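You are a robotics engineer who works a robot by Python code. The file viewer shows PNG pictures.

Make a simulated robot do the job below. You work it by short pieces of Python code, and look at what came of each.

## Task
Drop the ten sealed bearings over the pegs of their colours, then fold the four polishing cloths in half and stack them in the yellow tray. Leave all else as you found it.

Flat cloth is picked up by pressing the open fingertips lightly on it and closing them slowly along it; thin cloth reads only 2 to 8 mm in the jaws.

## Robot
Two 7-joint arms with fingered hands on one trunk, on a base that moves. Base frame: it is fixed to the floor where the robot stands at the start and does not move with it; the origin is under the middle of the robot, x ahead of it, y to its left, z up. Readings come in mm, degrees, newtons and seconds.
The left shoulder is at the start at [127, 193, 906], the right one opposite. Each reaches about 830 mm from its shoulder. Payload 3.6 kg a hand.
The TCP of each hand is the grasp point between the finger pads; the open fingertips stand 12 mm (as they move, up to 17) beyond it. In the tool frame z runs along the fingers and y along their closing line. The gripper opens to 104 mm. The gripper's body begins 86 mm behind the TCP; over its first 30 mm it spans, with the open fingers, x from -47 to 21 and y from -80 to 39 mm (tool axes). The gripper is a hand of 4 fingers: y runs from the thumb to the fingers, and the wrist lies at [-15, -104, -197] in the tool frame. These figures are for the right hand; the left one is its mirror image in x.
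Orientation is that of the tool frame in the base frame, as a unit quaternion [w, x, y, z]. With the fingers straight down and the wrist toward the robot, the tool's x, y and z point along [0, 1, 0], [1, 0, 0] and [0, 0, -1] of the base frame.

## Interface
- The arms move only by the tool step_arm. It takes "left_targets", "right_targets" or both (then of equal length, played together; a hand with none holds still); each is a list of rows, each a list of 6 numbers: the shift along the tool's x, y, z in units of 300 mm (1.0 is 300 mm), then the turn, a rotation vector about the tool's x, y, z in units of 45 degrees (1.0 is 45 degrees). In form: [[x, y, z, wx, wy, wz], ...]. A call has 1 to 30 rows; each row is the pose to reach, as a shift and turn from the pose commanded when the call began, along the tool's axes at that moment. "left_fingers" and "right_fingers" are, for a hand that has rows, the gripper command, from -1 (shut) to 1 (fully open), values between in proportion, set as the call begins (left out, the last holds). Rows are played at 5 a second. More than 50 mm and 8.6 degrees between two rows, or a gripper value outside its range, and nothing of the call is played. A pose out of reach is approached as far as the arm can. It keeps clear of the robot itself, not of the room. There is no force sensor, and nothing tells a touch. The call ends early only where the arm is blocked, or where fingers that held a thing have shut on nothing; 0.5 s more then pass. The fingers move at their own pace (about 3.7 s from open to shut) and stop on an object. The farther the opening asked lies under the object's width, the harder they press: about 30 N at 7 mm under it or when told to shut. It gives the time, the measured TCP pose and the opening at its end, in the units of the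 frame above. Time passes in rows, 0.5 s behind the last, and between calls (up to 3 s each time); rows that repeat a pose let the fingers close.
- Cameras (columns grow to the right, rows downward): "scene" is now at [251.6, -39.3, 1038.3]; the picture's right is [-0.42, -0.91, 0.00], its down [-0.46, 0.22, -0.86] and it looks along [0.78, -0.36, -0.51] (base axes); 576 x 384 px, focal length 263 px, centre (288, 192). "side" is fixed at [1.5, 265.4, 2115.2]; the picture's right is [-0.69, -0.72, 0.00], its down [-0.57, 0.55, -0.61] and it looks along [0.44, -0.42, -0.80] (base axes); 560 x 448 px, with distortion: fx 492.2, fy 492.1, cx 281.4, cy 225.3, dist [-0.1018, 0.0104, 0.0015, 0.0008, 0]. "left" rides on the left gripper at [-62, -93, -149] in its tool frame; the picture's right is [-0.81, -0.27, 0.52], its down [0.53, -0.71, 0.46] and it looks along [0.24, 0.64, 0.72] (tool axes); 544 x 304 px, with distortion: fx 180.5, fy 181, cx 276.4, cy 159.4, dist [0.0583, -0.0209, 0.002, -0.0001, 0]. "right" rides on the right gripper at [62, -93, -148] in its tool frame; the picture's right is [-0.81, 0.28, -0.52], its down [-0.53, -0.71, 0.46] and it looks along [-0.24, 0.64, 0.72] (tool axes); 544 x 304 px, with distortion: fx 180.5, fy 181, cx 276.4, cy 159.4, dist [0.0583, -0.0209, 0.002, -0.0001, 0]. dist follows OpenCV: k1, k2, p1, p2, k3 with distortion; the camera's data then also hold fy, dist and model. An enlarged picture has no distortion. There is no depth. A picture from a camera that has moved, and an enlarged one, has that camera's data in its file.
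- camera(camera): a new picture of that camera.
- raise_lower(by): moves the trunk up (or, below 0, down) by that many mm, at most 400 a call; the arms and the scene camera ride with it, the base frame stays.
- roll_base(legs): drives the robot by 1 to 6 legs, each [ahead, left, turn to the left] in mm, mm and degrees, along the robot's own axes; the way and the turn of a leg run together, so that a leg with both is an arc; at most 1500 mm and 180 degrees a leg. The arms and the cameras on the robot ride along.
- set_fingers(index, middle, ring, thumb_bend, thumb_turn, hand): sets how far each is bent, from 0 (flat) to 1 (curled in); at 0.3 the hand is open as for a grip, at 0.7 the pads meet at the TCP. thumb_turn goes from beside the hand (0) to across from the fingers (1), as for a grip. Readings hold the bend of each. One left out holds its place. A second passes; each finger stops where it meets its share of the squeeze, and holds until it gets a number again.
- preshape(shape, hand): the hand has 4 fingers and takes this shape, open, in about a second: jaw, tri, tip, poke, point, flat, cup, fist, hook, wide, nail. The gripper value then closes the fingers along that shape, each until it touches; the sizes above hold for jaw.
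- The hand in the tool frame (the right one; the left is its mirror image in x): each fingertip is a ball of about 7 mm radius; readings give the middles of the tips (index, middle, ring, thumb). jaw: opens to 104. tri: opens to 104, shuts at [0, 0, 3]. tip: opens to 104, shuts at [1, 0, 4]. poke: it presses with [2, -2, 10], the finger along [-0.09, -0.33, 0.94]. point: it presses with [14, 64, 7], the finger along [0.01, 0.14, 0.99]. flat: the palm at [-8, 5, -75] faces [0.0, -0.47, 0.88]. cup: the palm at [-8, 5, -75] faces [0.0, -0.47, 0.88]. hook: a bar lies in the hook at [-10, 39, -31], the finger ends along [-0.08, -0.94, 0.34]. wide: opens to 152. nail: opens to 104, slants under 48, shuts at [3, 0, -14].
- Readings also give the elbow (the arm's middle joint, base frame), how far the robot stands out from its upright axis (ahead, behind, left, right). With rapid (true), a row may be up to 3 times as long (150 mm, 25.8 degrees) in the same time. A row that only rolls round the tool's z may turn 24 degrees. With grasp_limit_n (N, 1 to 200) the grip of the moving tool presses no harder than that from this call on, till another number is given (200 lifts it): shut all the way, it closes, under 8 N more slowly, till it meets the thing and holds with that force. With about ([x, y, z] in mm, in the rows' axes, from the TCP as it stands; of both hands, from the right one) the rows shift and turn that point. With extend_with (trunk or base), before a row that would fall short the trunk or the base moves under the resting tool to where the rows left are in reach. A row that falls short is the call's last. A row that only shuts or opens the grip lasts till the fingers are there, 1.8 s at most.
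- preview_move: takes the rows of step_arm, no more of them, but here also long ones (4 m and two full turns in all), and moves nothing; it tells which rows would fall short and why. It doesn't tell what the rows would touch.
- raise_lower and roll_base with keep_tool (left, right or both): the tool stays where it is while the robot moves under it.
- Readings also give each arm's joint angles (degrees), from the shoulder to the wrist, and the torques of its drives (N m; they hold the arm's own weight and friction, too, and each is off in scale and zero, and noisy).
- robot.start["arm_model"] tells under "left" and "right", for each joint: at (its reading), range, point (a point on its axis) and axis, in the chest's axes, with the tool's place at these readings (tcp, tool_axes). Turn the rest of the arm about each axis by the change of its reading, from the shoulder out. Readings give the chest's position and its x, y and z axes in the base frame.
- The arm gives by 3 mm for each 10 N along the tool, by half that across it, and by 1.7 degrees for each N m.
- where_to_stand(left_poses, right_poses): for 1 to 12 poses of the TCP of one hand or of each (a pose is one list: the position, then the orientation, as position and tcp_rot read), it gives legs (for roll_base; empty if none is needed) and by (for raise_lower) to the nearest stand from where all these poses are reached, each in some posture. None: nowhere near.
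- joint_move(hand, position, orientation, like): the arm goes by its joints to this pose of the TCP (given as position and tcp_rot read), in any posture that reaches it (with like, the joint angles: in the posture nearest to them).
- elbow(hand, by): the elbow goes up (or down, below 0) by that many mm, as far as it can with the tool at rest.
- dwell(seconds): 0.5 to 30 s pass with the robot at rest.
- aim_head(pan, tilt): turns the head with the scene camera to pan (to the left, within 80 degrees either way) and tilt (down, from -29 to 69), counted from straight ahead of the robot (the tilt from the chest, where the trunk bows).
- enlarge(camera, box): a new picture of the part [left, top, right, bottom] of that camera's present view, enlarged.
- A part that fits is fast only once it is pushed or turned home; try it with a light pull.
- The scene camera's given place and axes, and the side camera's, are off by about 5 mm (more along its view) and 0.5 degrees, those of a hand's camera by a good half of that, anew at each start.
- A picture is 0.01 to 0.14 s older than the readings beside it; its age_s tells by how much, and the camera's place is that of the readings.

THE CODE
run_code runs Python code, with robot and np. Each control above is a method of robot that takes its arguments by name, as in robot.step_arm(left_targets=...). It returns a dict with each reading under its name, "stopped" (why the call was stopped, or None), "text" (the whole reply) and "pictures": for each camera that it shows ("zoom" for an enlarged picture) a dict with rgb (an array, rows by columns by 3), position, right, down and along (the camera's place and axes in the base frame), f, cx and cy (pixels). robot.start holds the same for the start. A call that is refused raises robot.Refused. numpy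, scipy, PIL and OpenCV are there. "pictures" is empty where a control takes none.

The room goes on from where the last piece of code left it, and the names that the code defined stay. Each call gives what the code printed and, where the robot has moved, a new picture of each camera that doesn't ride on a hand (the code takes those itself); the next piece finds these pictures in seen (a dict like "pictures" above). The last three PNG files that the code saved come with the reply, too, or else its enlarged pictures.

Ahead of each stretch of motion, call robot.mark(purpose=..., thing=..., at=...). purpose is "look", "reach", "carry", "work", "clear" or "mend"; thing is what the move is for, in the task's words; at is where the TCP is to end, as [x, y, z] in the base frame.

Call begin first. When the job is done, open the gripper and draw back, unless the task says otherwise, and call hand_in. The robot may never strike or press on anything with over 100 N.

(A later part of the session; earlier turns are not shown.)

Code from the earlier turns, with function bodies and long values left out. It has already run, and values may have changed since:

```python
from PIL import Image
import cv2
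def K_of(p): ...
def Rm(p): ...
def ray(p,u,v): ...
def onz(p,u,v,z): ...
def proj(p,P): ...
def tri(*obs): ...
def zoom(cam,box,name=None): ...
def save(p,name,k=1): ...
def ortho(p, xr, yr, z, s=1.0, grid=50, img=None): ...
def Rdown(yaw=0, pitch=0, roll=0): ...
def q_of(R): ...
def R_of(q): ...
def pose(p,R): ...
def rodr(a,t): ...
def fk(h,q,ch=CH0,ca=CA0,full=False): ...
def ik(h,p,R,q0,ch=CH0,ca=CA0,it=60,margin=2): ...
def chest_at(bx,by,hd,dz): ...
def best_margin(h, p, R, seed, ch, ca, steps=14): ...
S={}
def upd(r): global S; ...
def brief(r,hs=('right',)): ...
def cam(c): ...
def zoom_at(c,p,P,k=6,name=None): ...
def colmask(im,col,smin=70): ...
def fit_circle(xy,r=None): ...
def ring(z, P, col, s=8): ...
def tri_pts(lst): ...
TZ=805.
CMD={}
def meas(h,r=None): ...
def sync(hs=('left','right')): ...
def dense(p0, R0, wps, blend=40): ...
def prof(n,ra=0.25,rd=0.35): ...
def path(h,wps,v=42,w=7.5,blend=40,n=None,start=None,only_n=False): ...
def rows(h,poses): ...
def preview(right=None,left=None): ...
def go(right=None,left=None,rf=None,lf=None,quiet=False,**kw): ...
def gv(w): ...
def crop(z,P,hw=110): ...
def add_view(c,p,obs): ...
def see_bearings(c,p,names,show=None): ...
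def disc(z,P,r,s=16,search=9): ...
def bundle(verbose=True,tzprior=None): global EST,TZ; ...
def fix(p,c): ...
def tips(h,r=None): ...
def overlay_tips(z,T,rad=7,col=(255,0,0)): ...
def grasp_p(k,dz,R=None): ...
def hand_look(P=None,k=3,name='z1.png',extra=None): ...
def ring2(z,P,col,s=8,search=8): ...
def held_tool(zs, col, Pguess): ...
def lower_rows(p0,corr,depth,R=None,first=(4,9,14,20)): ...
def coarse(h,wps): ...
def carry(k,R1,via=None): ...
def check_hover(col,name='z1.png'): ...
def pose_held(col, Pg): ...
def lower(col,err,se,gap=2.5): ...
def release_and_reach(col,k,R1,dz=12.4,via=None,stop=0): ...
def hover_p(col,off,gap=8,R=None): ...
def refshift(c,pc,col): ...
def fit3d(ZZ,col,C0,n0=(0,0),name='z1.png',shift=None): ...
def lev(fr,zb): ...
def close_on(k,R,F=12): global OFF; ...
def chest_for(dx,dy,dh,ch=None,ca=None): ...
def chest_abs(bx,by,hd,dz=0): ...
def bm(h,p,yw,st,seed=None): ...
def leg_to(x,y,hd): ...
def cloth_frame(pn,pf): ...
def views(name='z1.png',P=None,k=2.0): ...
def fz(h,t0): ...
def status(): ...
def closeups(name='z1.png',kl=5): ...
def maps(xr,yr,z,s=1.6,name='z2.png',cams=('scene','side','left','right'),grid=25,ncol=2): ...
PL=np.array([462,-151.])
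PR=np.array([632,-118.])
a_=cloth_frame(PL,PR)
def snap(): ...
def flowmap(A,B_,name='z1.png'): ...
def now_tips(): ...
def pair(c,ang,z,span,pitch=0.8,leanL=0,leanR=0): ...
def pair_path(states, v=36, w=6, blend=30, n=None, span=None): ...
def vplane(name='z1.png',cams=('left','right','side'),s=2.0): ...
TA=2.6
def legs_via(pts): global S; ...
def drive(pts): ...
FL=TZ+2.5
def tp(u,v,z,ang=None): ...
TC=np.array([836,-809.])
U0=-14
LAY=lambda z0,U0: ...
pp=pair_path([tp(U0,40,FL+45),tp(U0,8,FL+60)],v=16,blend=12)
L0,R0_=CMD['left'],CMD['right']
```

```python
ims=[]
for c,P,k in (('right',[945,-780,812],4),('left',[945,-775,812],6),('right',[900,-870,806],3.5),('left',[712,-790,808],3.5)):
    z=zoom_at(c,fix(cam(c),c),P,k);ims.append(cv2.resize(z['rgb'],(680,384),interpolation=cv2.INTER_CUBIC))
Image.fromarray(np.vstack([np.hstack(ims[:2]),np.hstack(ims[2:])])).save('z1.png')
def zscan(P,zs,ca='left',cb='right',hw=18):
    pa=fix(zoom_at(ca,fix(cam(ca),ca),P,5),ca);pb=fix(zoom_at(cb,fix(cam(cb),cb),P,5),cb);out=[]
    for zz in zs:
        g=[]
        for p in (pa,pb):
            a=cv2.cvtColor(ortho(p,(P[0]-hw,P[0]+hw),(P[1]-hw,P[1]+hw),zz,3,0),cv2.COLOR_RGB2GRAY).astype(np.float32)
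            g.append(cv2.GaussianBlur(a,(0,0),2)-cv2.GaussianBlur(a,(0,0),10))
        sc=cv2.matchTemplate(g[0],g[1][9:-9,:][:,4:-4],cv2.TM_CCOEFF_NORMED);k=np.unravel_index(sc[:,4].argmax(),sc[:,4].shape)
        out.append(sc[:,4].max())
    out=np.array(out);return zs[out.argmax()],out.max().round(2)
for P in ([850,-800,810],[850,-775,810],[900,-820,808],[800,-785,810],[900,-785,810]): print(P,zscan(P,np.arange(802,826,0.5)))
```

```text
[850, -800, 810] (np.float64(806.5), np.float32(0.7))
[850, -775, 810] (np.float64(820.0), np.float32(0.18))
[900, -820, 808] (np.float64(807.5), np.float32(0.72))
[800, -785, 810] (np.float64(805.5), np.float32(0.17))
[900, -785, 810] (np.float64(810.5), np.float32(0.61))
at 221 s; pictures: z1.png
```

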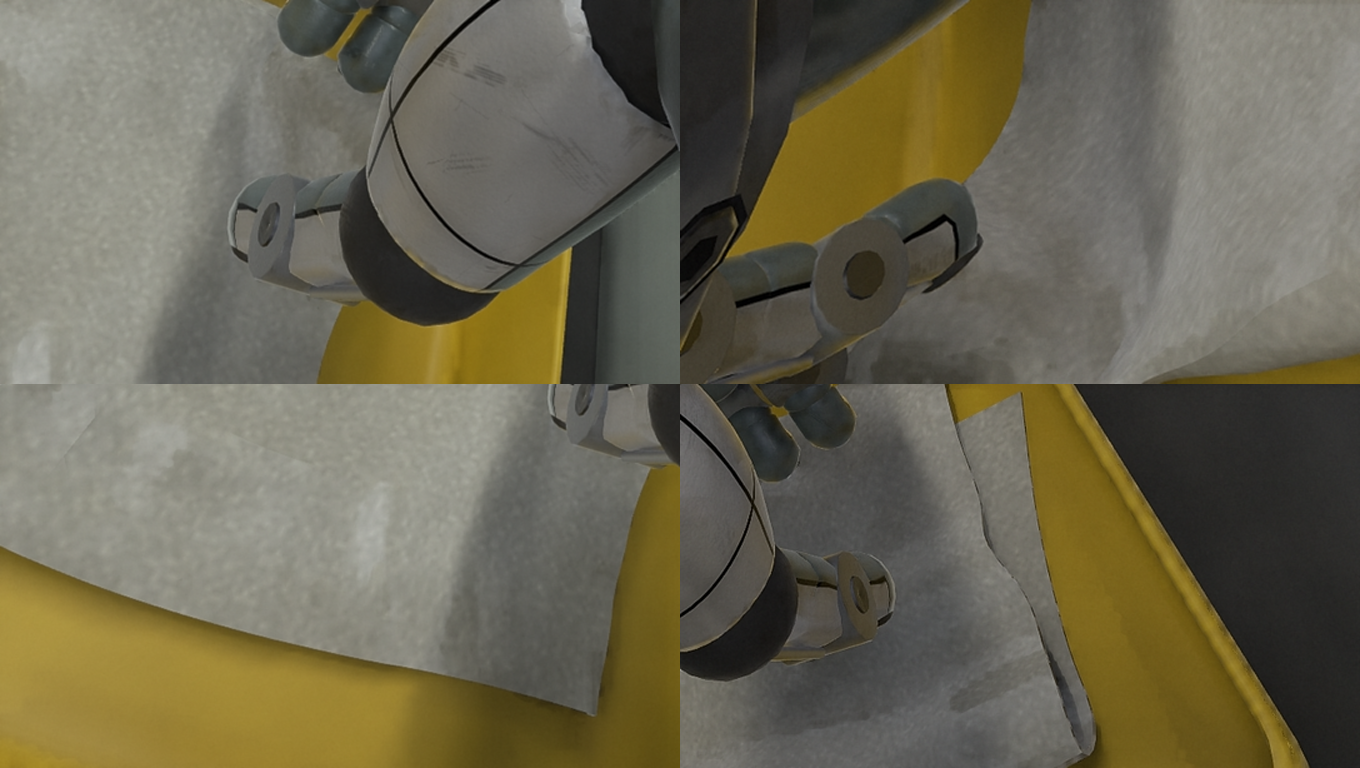

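```python
robot.mark(purpose='mend',thing='white polishing cloth',at=[915,-780,816])
tq0={h:np.array(S[h+'_joint torques']) for h in ('left','right')}
RL=Rdown(TA-90,0.8);RR=Rdown(TA+90,0.5)
pL=np.array([750,-810.]);pR=np.array([908,-806.])
r=go(left=path('left',[(np.r_[pL,830],RL),(np.r_[pL,815.5],RL)],v=14,blend=8,n=7),right=path('right',[(np.r_[pR,830],RR),(np.r_[pR,815.5],RR)],v=14,blend=8,n=7));status()
for h in tq0: print(h,fz(h,tq0[h]))
closeups('z3.png',3)
```

```text
t=223.2 | left p=[750.4, -810.4, 816.9] w=28.4 q=[117, 16, -93, 96, 98, -50, -25] | right p=[908.3, -806.3, 817.5] w=26.4 q=[109, 43, -76, 74, 109, -68, -57]
  left w 28.4 servo [ 0.4 -0.4  1.4] tips [[-6.6, 21.7, 3.6], [11.4, 20.8, 4.1], [26.4, 21.4, 0.5], [0.2, -22.4, 2.9]] elbow [627.0, -446.0, 1037.0]
  right w 26.4 servo [ 0.3 -0.3  2. ] tips [[6.1, 21.3, 3.8], [-9.9, 20.9, 3.5], [-27.9, 21.8, -0.8], [0.7, -22.2, 3.7]] elbow [695.0, -1083.0, 1018.0]
left [ 1.989 -0.768  2.283]
right [-0.358 -0.613  4.777]
at 223 s; pictures: scene, side, z3.png
```

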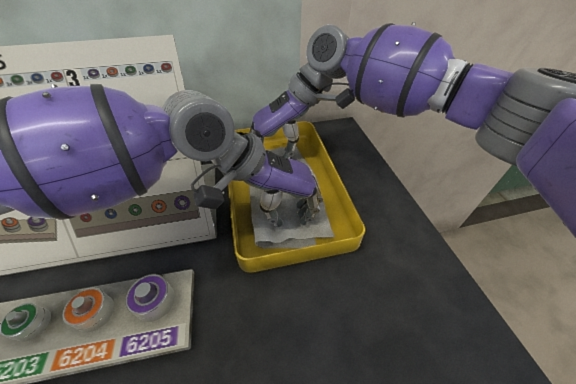

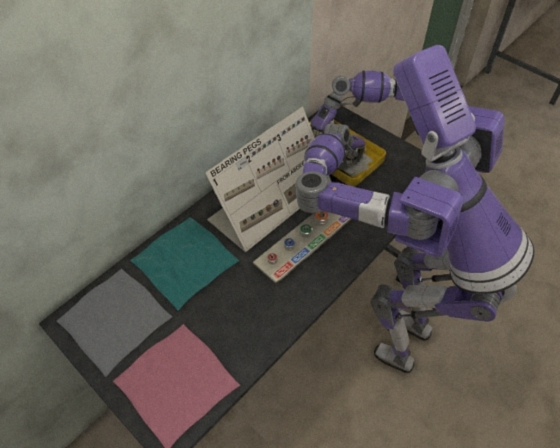

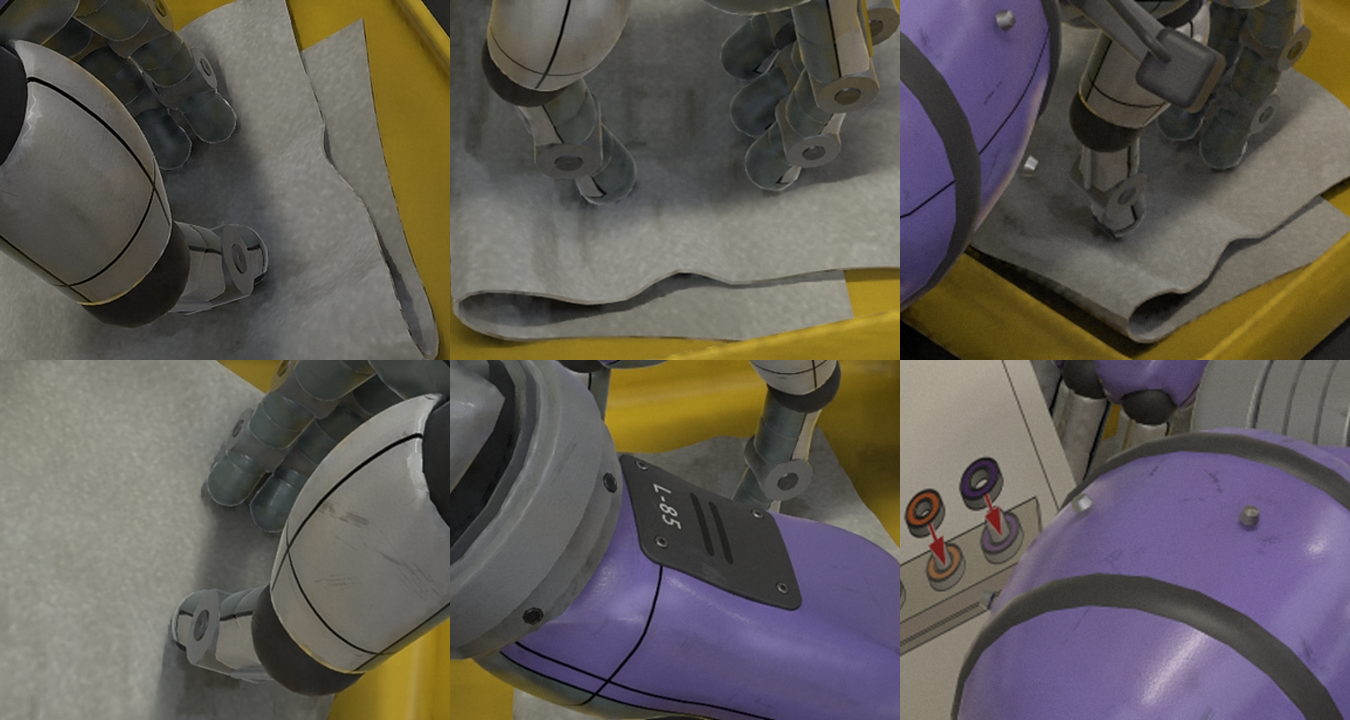

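```python
pL1=pL+[-7,20];pR1=pR+[-4,14]
r=go(left=[(np.r_[pL+(pL1-pL)*t,816.2],RL) for t in (0,.25,.5,.75,1)],right=[(np.r_[pR+(pR1-pR)*t,816.7],RR) for t in (0,.25,.5,.75,1)]);status()
for h in tq0: print(h,fz(h,tq0[h]))
closeups('z3.png',3)
maps((640,1040),(-950,-670),807,1.7,'z2.png',cams=('scene','left','right'),grid=50,ncol=3)
```

```text
t=224.7 | left p=[743.3, -790.8, 816.9] w=30.4 q=[117, 20, -93, 99, 98, -51, -25] | right p=[903.8, -792.3, 817.7] w=26.8 q=[109, 42, -76, 76, 108, -67, -55]
  left w 30.4 servo [ 0.3 -0.8  0.7] tips [[-6.6, 21.7, 3.6], [11.4, 20.8, 4.1], [26.4, 21.4, 0.5], [-0.1, -21.7, 1.4]] elbow [619.0, -427.0, 1036.0]
  right w 26.8 servo [-0.2 -0.3  1. ] tips [[6.1, 21.3, 3.8], [-12.4, 21.1, 3.4], [-27.9, 21.8, -0.8], [0.7, -22.2, 3.7]] elbow [698.0, -1077.0, 1017.0]
left [ 2.588 -0.933  1.552]
right [1.556 1.204 2.628]
at 225 s; pictures: scene, side, z3.png, z2.png
```

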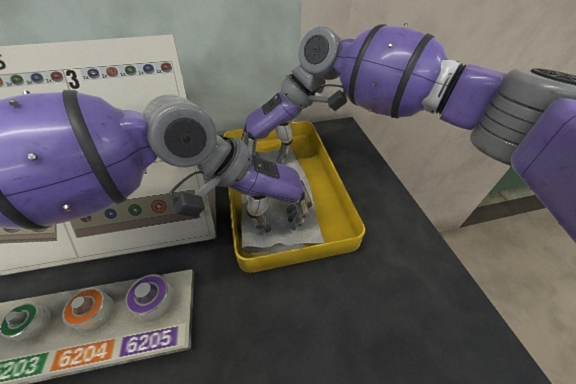

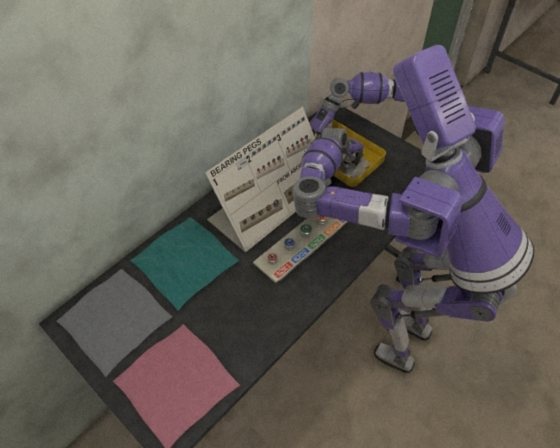

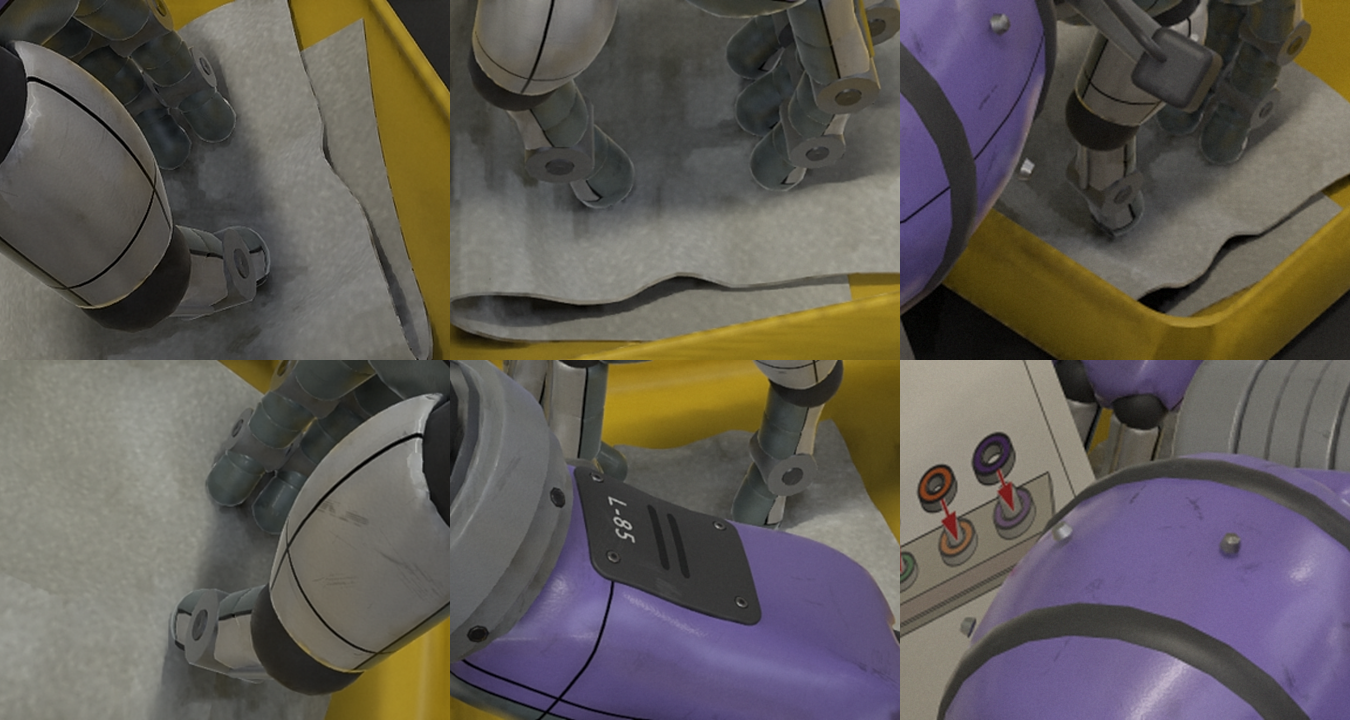

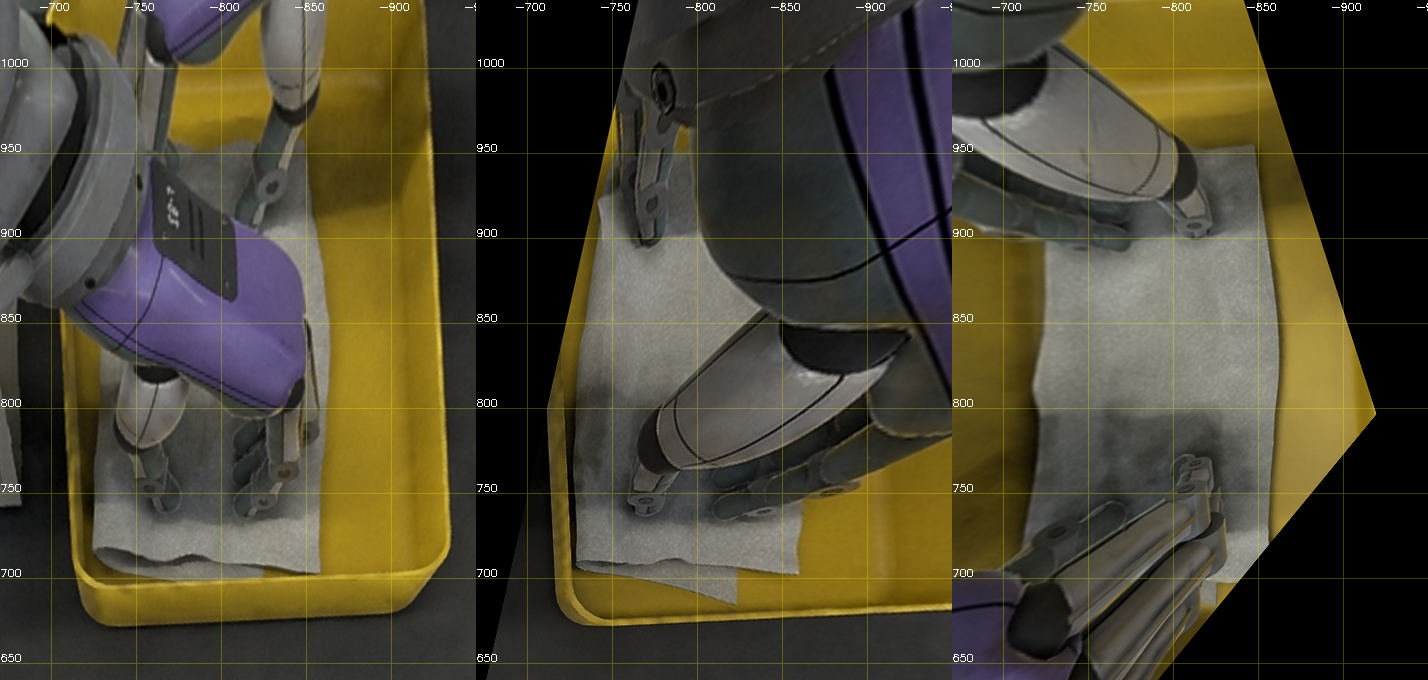

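```python
pL2=pL1+[9,-23];pR2=pR1+[9,-23]
r=go(left=[(np.r_[pL1+(pL2-pL1)*t,816.2],RL) for t in (.2,.45,.75,1)],right=[(np.r_[pR1+(pR2-pR1)*t,816.7],RR) for t in (.2,.45,.75,1)])
RLt=Rdown(TA-90,-2.5);pL3=np.array([738,-847.])
r=go(left=path('left',[(np.r_[pL2,827],RL),(np.r_[pL3,827],RLt),(np.r_[pL3,816.6],RLt)],v=16,blend=6));status()
for h in tq0: print(h,fz(h,tq0[h]),tips(h).round(1).tolist())
closeups('z3.png',3)
maps((640,1040),(-950,-670),807,1.7,'z2.png',cams=('scene','left','right'),grid=50,ncol=3)
```

```text
t=226.1 | left p=[751.6, -813.8, 816.9] w=19.0 q=[116, 15, -92, 95, 97, -51, -25] | right p=[912.7, -815.2, 817.5] w=29.6 q=[108, 44, -75, 73, 109, -69, -59]
t=227.8 | left p=[737.9, -847.6, 817.3] w=28.4 q=[119, 9, -95, 94, 95, -51, -17]
  left w 28.4 servo [-0.1 -0.6  0.7] tips [[-5.1, 20.4, 4.2], [11.3, 21.1, 4.1], [27.0, 21.6, 0.4], [0.2, -22.0, 2.5]] elbow [642.0, -484.0, 1047.0]
  right w 27.4 servo [-0.3  0.   1. ] tips [[5.5, 21.1, 4.1], [-10.9, 21.7, 3.9], [-27.9, 21.8, -0.8], [0.7, -22.2, 3.7]] elbow [694.0, -1084.0, 1016.0]
left [ 2.055 -2.76   0.304] [[733.7, -868.0, 812.2], [750.2, -868.0, 812.3], [765.9, -867.9, 816.0], [737.1, -825.5, 815.7]]
right [1.146 2.078 3.138] [[906.2, -794.2, 813.8], [922.5, -792.8, 814.0], [939.5, -791.8, 818.7], [913.1, -837.2, 813.8]]
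at 228 s; pictures: scene, side, z3.png, z2.png
```

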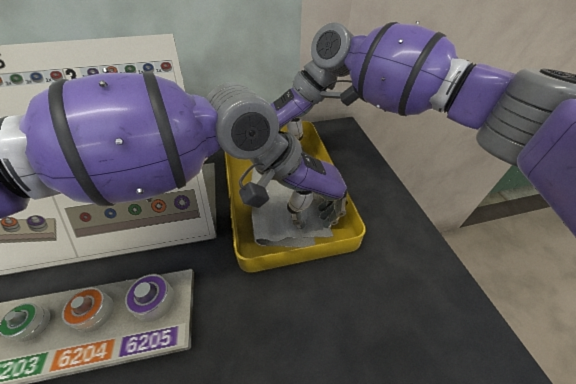

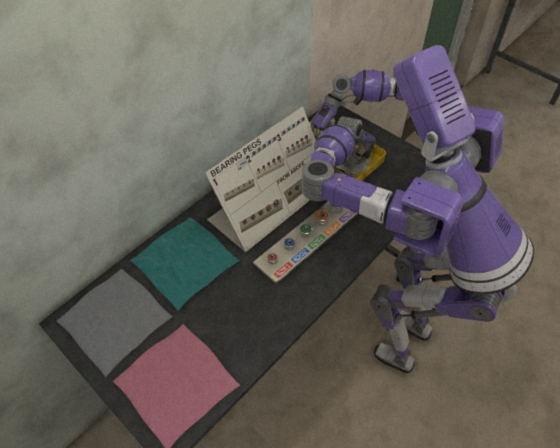

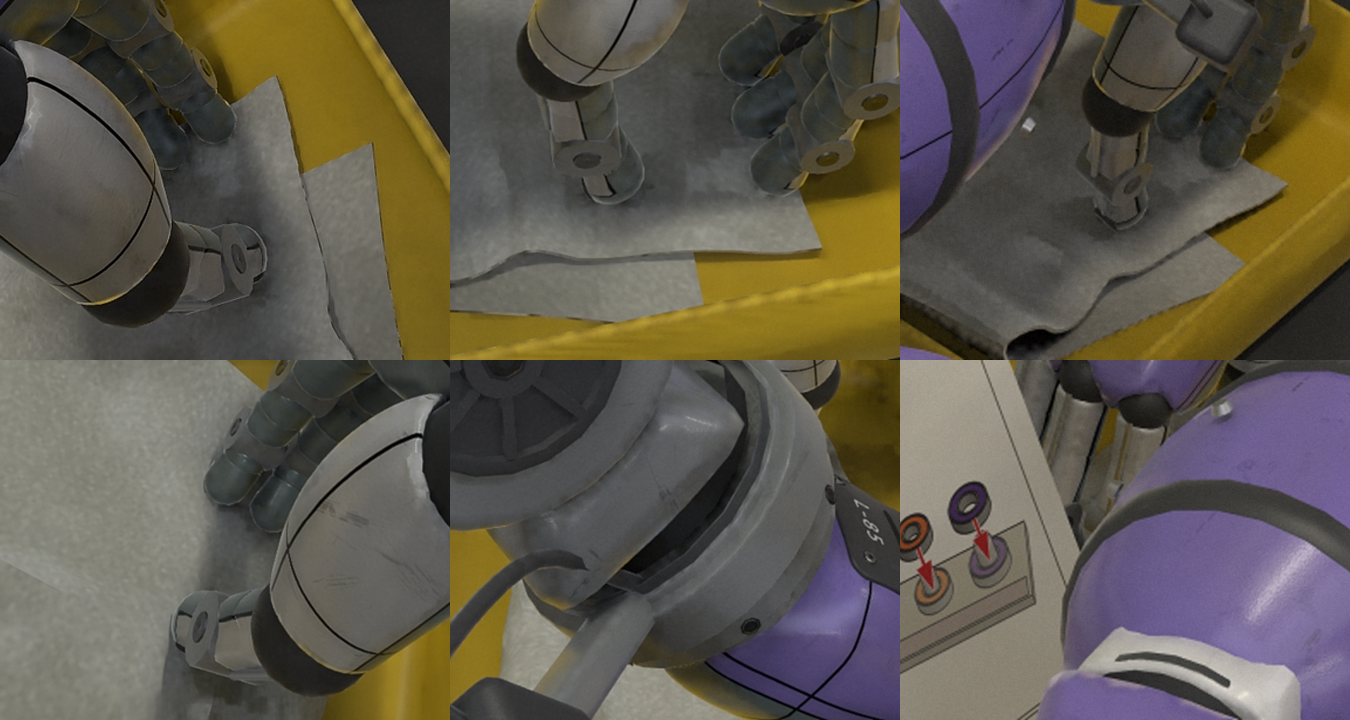

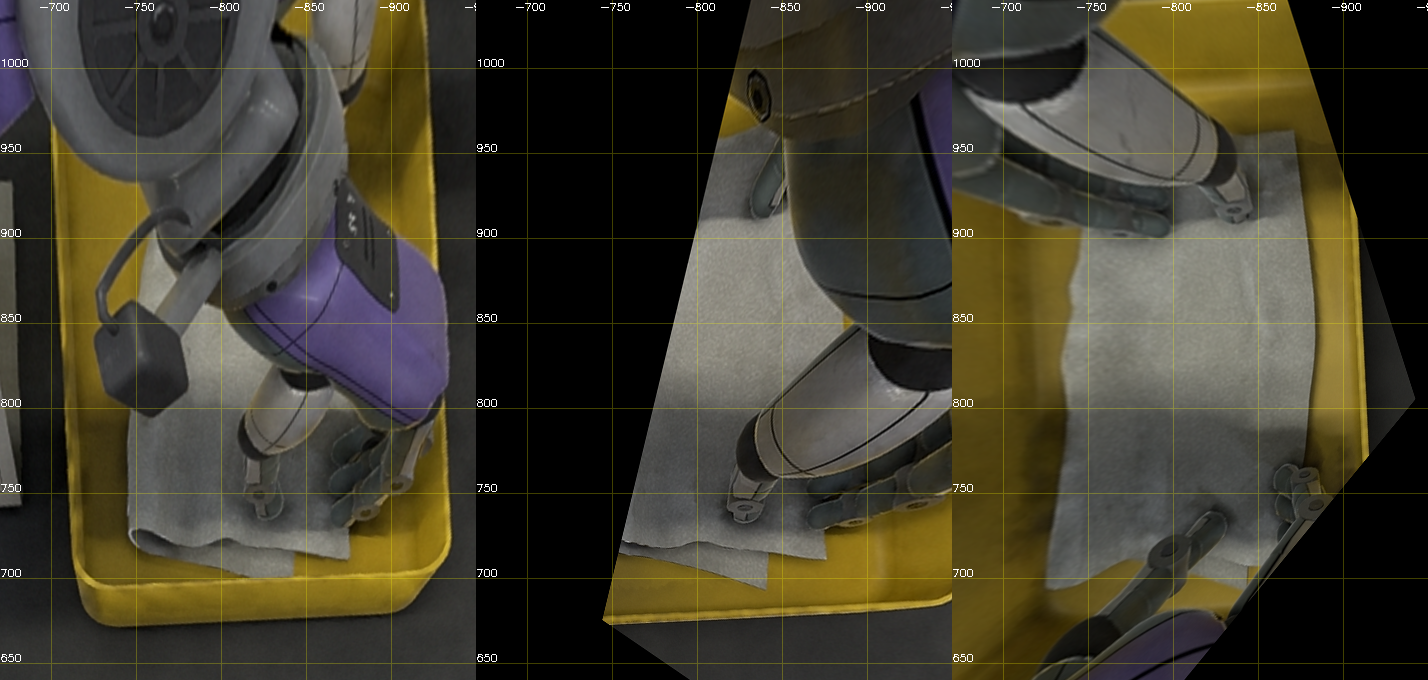

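```python
pL4=pL3+[-8,23]
r=go(left=[(np.r_[pL3+(pL4-pL3)*t,816.3],RLt) for t in (.15,.35,.55,.78,1)]);status()
closeups('z3.png',3)
maps((640,1040),(-950,-670),807,1.7,'z2.png',cams=('scene','left','right'),grid=50,ncol=3)
```

```text
t=229.3 | left p=[730.2, -824.8, 817.8] w=28.0 q=[120, 13, -96, 99, 95, -51, -17]
  left w 28.0 servo [ 0.2 -0.8  1.5] tips [[-5.8, 21.1, 5.5], [11.3, 21.1, 4.1], [27.0, 21.6, 0.4], [0.2, -22.0, 2.5]] elbow [634.0, -460.0, 1051.0]
  right w 28.2 servo [-0.5 -0.2  0.9] tips [[5.5, 21.1, 4.1], [-10.9, 21.7, 3.9], [-27.9, 21.8, -0.8], [0.6, -22.0, 3.3]] elbow [694.0, -1084.0, 1016.0]
at 229 s; pictures: scene, side, z3.png, z2.png
```

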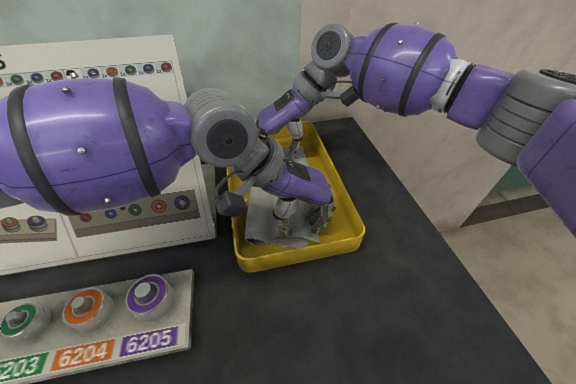

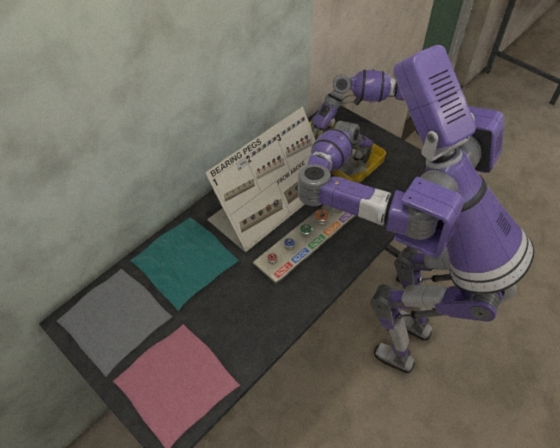

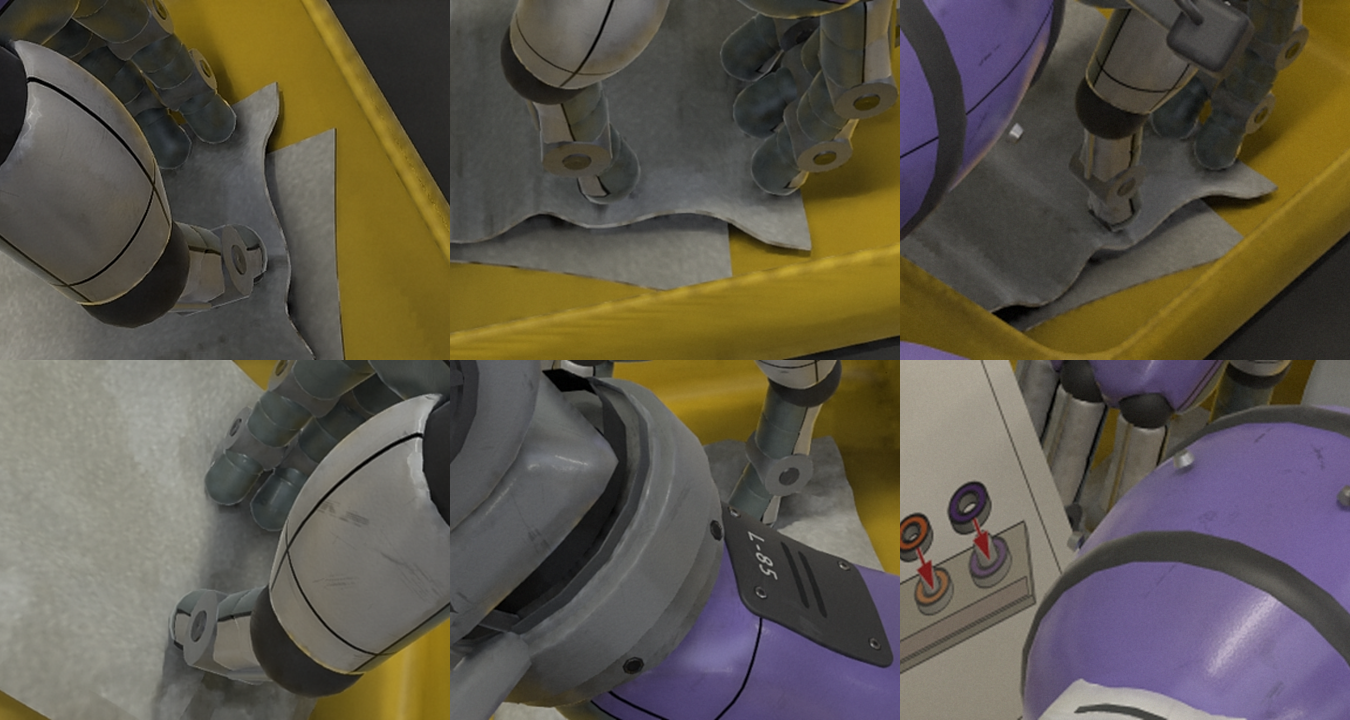

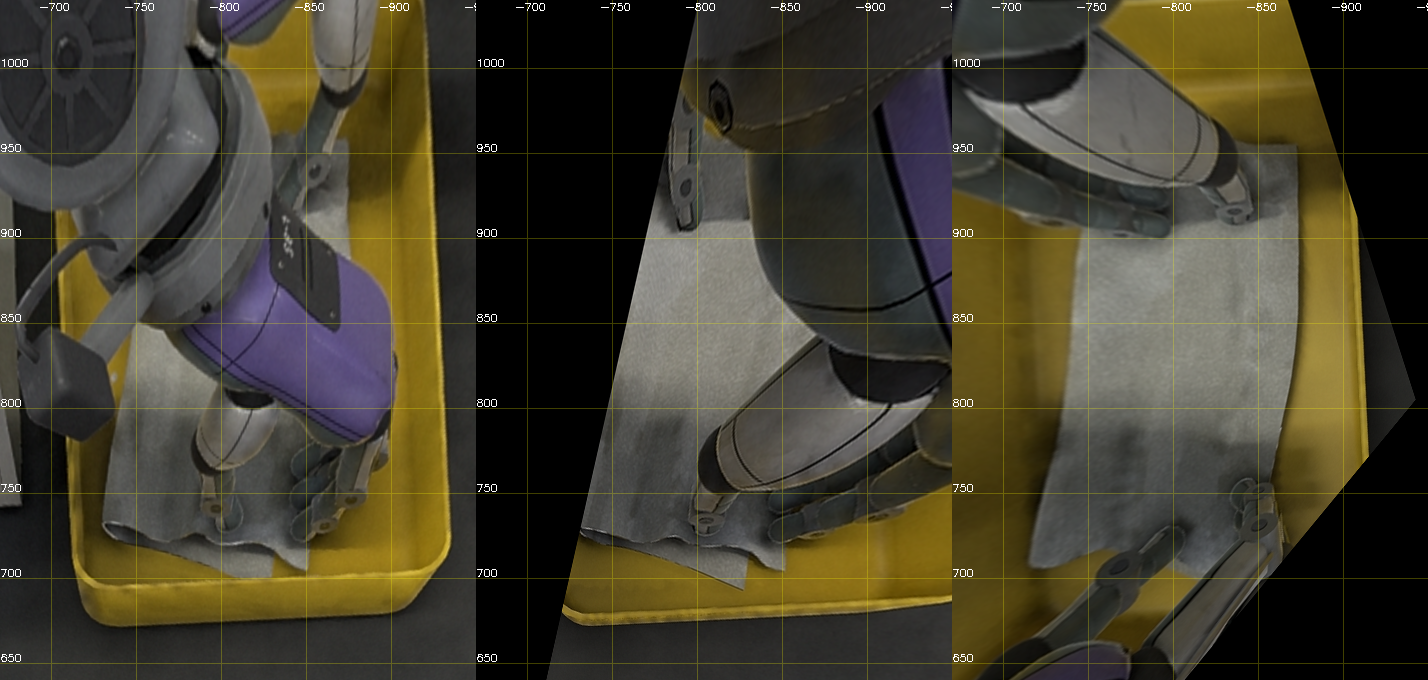

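```python
pL5=pL4+[-6,12]
go(left=[(np.r_[pL4+(pL5-pL4)*t,816.4],RLt) for t in (.3,.65,1)])
robot.mark(purpose='clear',thing='white polishing cloth',at=[900,-830,900])
Lp=path('left',[(np.r_[pL5,850],RLt),(np.array([722,-830,905.]),RL)],v=22,blend=15,n=7);Rp=path('right',[(np.r_[pR2,850],RR),(np.array([905,-830,905.]),RR)],v=22,blend=15,n=7)
r=go(left=Lp,right=Rp);status()
views('z1.png',k=1.3,P=np.r_[TC,830])
maps((640,1040),(-950,-670),807,1.7,'z2.png',cams=('scene','left','right'),grid=50,ncol=3)
```

```text
t=230.3 | left p=[724.2, -812.0, 817.1] w=29.8 q=[120, 16, -96, 102, 94, -50, -17]
t=232.2 | left p=[722.2, -830.1, 905.4] w=29.8 q=[127, 15, -88, 102, 102, -55, -15] | right p=[905.1, -830.4, 905.7] w=27.8 q=[117, 47, -73, 77, 112, -77, -53]
  left w 29.8 servo [ 0.2 -0.1  0.4] tips [[-6.0, 20.6, 4.3], [11.3, 21.1, 4.1], [27.0, 21.6, 0.4], [0.2, -22.0, 2.5]] elbow [632.0, -452.0, 1091.0]
  right w 27.8 servo [ 0.1 -0.4  0.7] tips [[5.5, 21.1, 4.1], [-10.9, 21.7, 3.9], [-27.9, 21.8, -0.8], [0.5, -21.6, 2.8]] elbow [691.0, -1100.0, 1055.0]
at 232 s; pictures: scene, side, z1.png, z2.png
```

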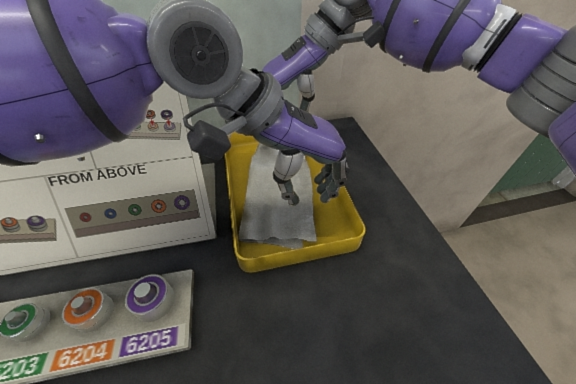

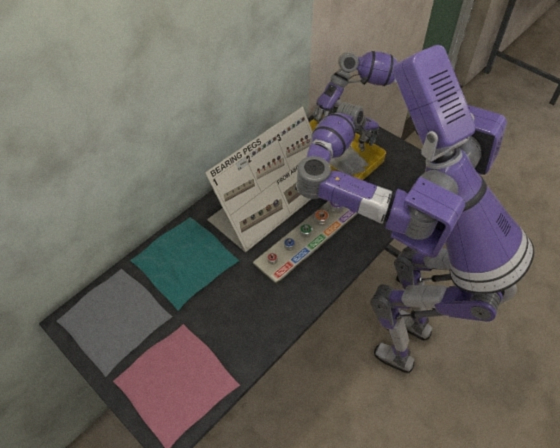

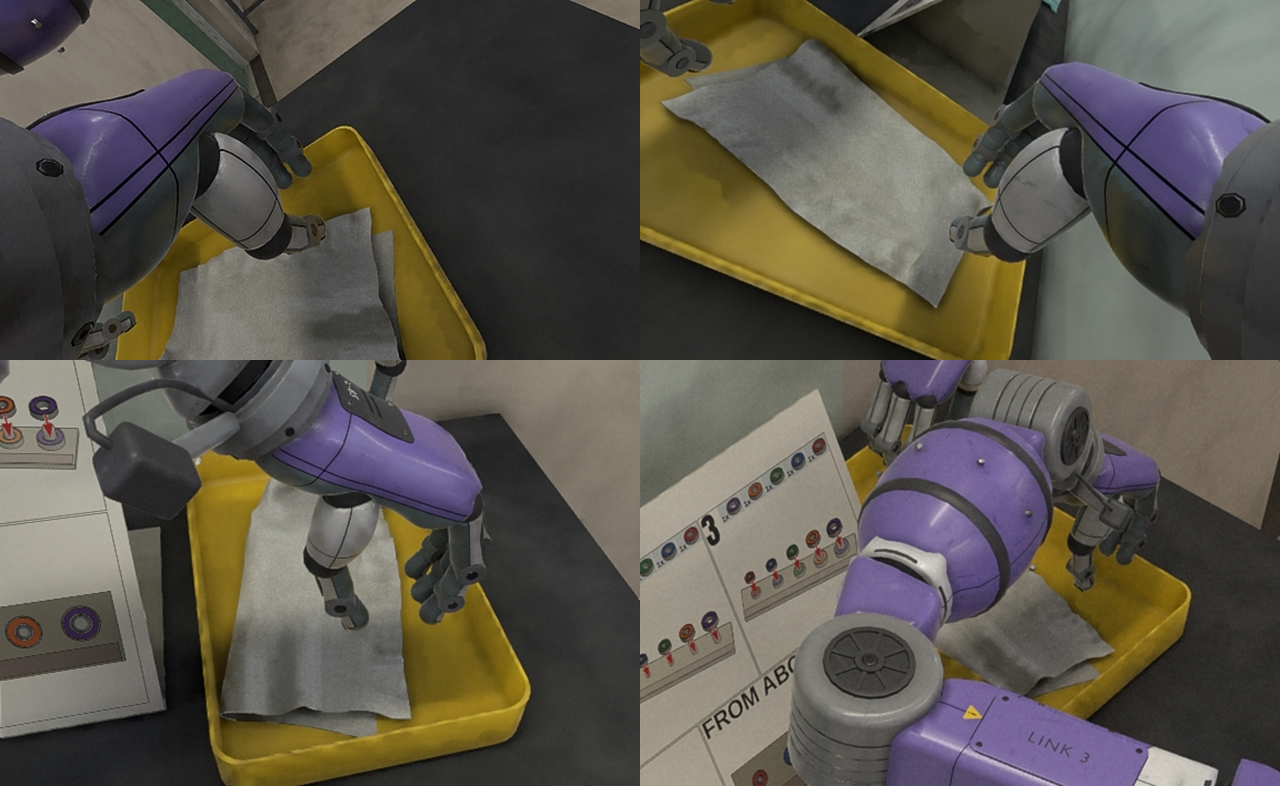

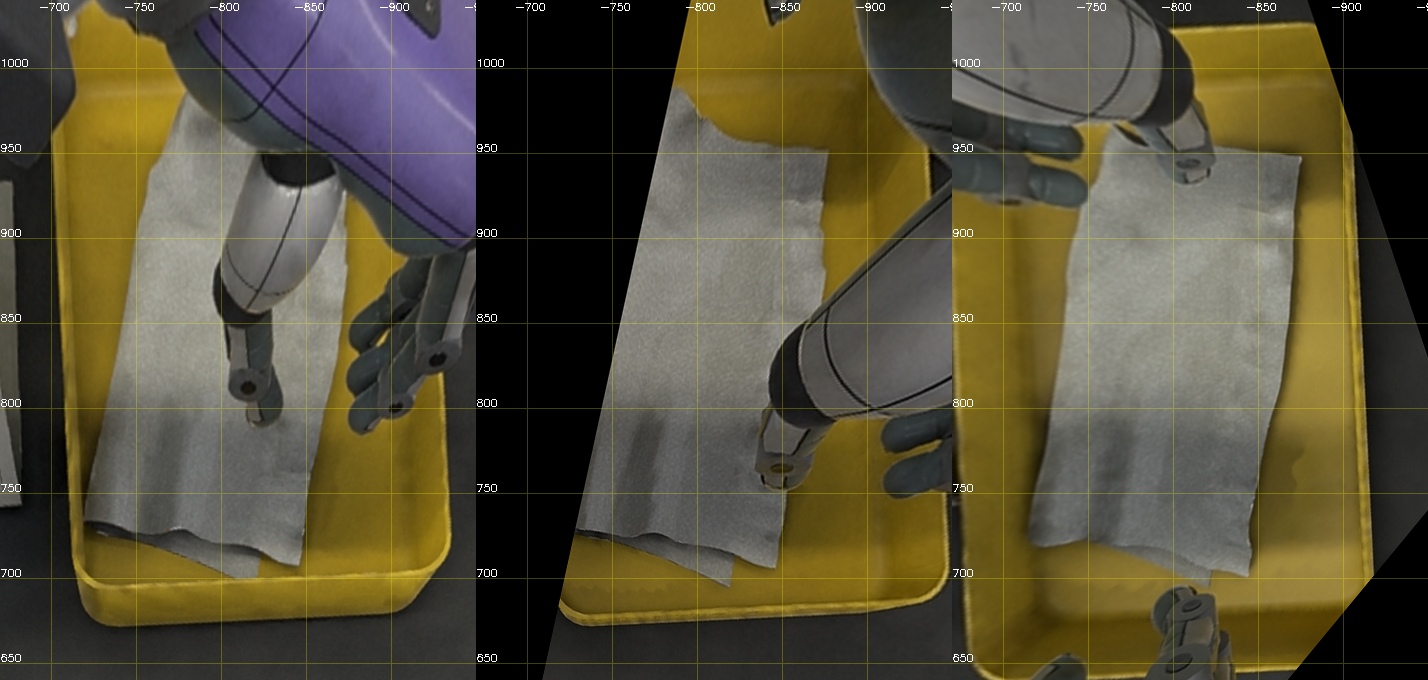

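```python
robot.mark(purpose='reach',thing='pink polishing cloth',at=[648,162,812])
r=drive([(78,-760,12.0),(40,172,12.0)]);status()
maps((380,720),(0,340),TZ+1,2.0,'z2.png',cams=('scene','side','left','right'),grid=25)
```

```text
t=241.6 | left p=[464.1, 120.7, 905.2] w=29.8 q=[127, 15, -88, 102, 102, -55, -15] | right p=[646.9, 123.2, 905.6] w=27.8 q=[117, 47, -73, 77, 112, -77, -53]
  base [42.7, 169.8, 12.8]
  left w 29.8 servo [0. 0. 0.] tips [[-6.0, 20.6, 4.3], [11.3, 21.1, 4.1], [27.0, 21.6, 0.4], [0.2, -22.0, 2.5]] elbow [368.0, 497.0, 1091.0]
  right w 27.8 servo [0. 0. 0.] tips [[5.5, 21.1, 4.1], [-10.9, 21.7, 3.9], [-27.9, 21.8, -0.8], [0.5, -21.6, 2.8]] elbow [437.0, -150.0, 1055.0]
at 242 s; pictures: scene, side, z2.png
```

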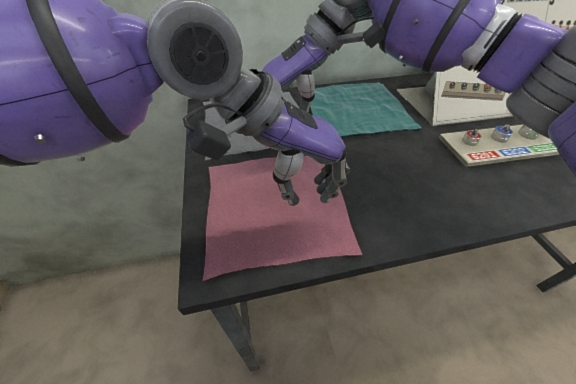

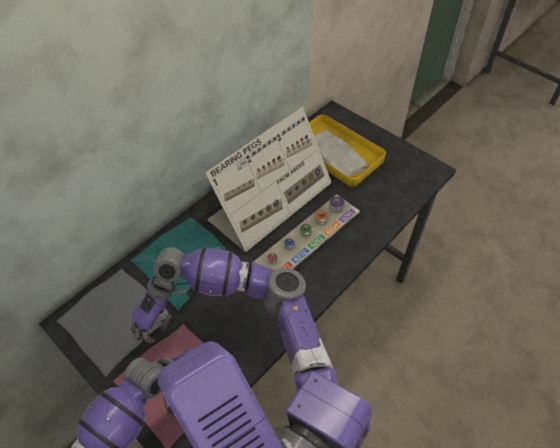

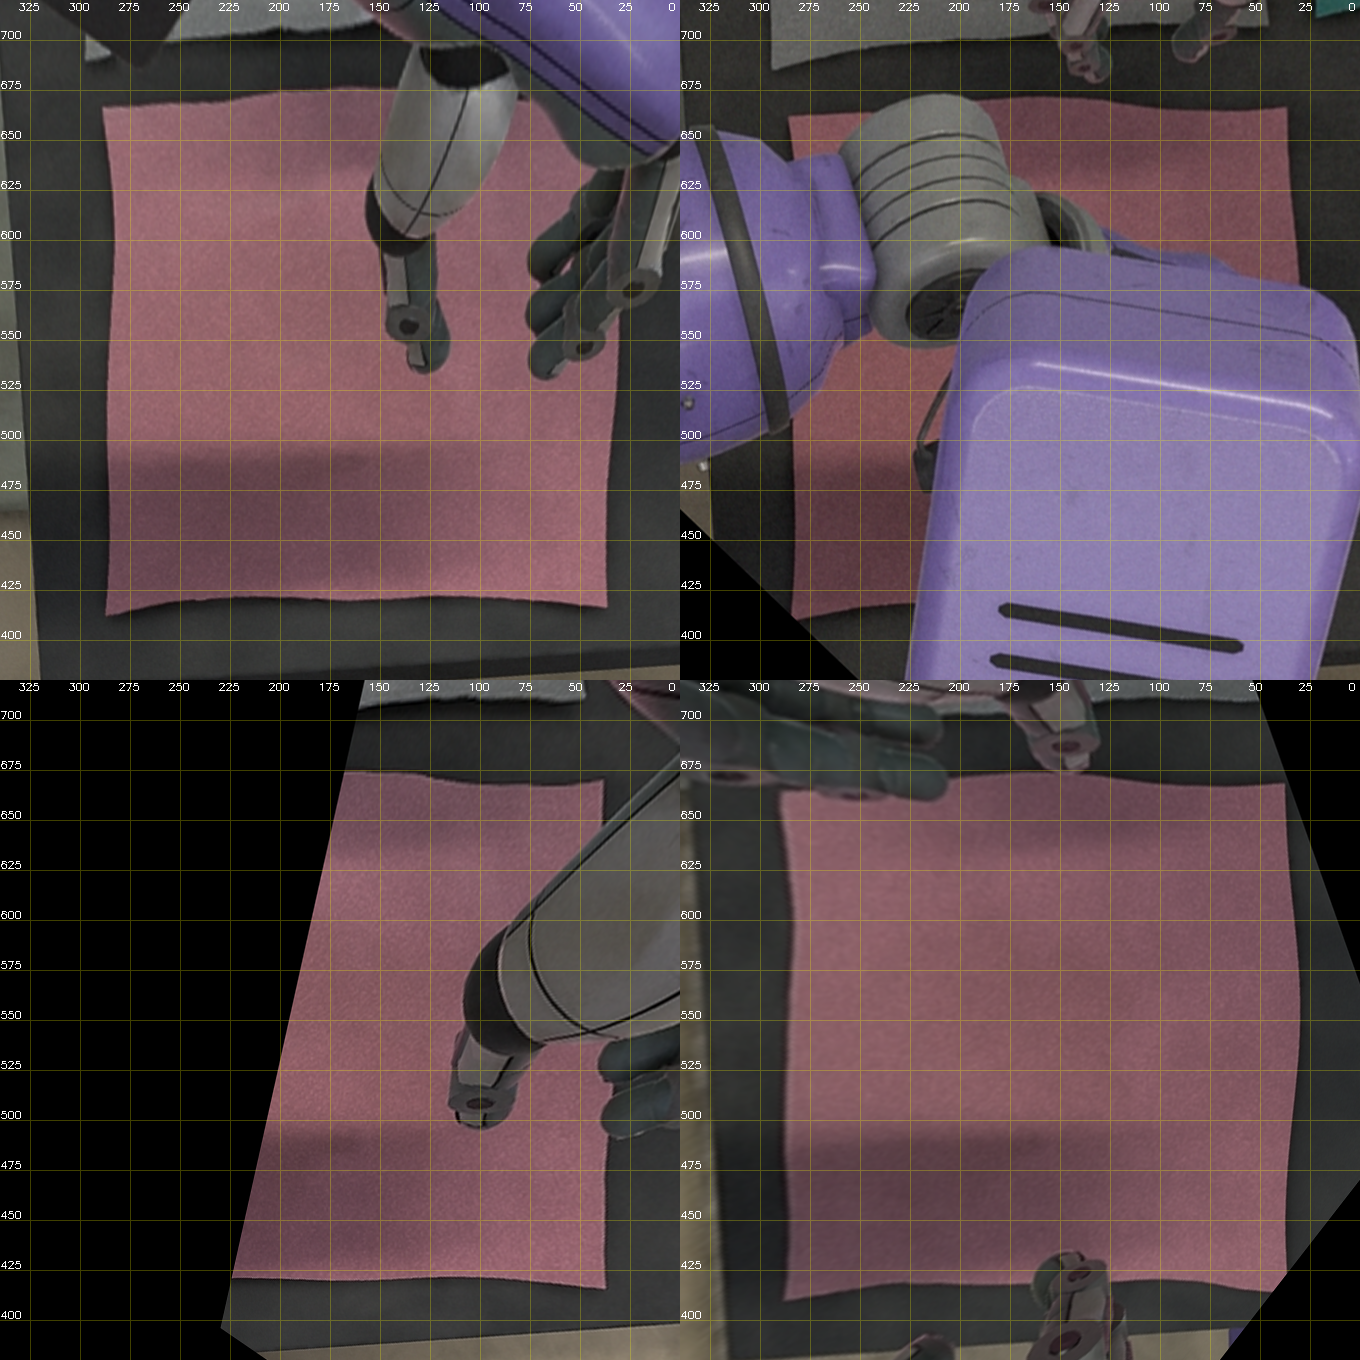

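```python
def touch_down(PL_,PR_,w=66,z=812.2,pitch=1.0):
    global PL,PR,RL,RR,a_,tq0
    PL=np.array(PL_,float);PR=np.array(PR_,float);a_=cloth_frame(PL,PR);RL=Rdown(a_-90,pitch);RR=Rdown(a_+90,pitch)
    wl=[(np.r_[PL,850],RL),(np.r_[PL,820],RL)];wr=[(np.r_[PR,850],RR),(np.r_[PR,820],RR)]
    n=max(path('left',wl,v=30,only_n=True),path('right',wr,v=30,only_n=True),7)
    L=path('left',wl,v=30,blend=25,n=n)+[(np.r_[PL,815],RL),(np.r_[PL,z],RL)];R_=path('right',wr,v=30,blend=25,n=n)+[(np.r_[PR,815],RR),(np.r_[PR,z],RR)]
    go(left=L,right=R_,lf=gv(w),rf=gv(w),grasp_limit_n=200);status()
    for h in ('left','right'): print('  ',h,'tip heights',(tips(h)[:,2]-TZ).round(1))
robot.mark(purpose='reach',thing='pink polishing cloth',at=[649,162,812])
touch_down((444,161),(649,162))
closeups('z3.png',3)
```

```text
t=243.7 | left p=[443.6, 160.3, 812.6] w=64.2 q=[117, 23, -94, 108, 95, -49, -22] | right p=[648.8, 161.4, 812.7] w=65.6 q=[107, 42, -75, 76, 106, -65, -52]
  left w 64.2 servo [-0.4 -0.7  0.4] tips [[-5.5, 39.6, 4.1], [10.9, 40.2, 3.9], [27.1, 41.6, -0.2], [0.3, -41.3, 2.9]] elbow [347.0, 534.0, 1036.0]
  right w 65.6 servo [-0.2 -0.6  0.5] tips [[5.2, 39.7, 3.9], [-10.7, 40.0, 4.0], [-28.3, 41.1, -0.3], [0.1, -41.5, 3.4]] elbow [441.0, -130.0, 1011.0]
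   left tip heights [ 7.2  7.4 11.5  6.7]
   right tip heights [ 7.3  7.2 11.5  6.5]
at 244 s; pictures: scene, side, z3.png
```

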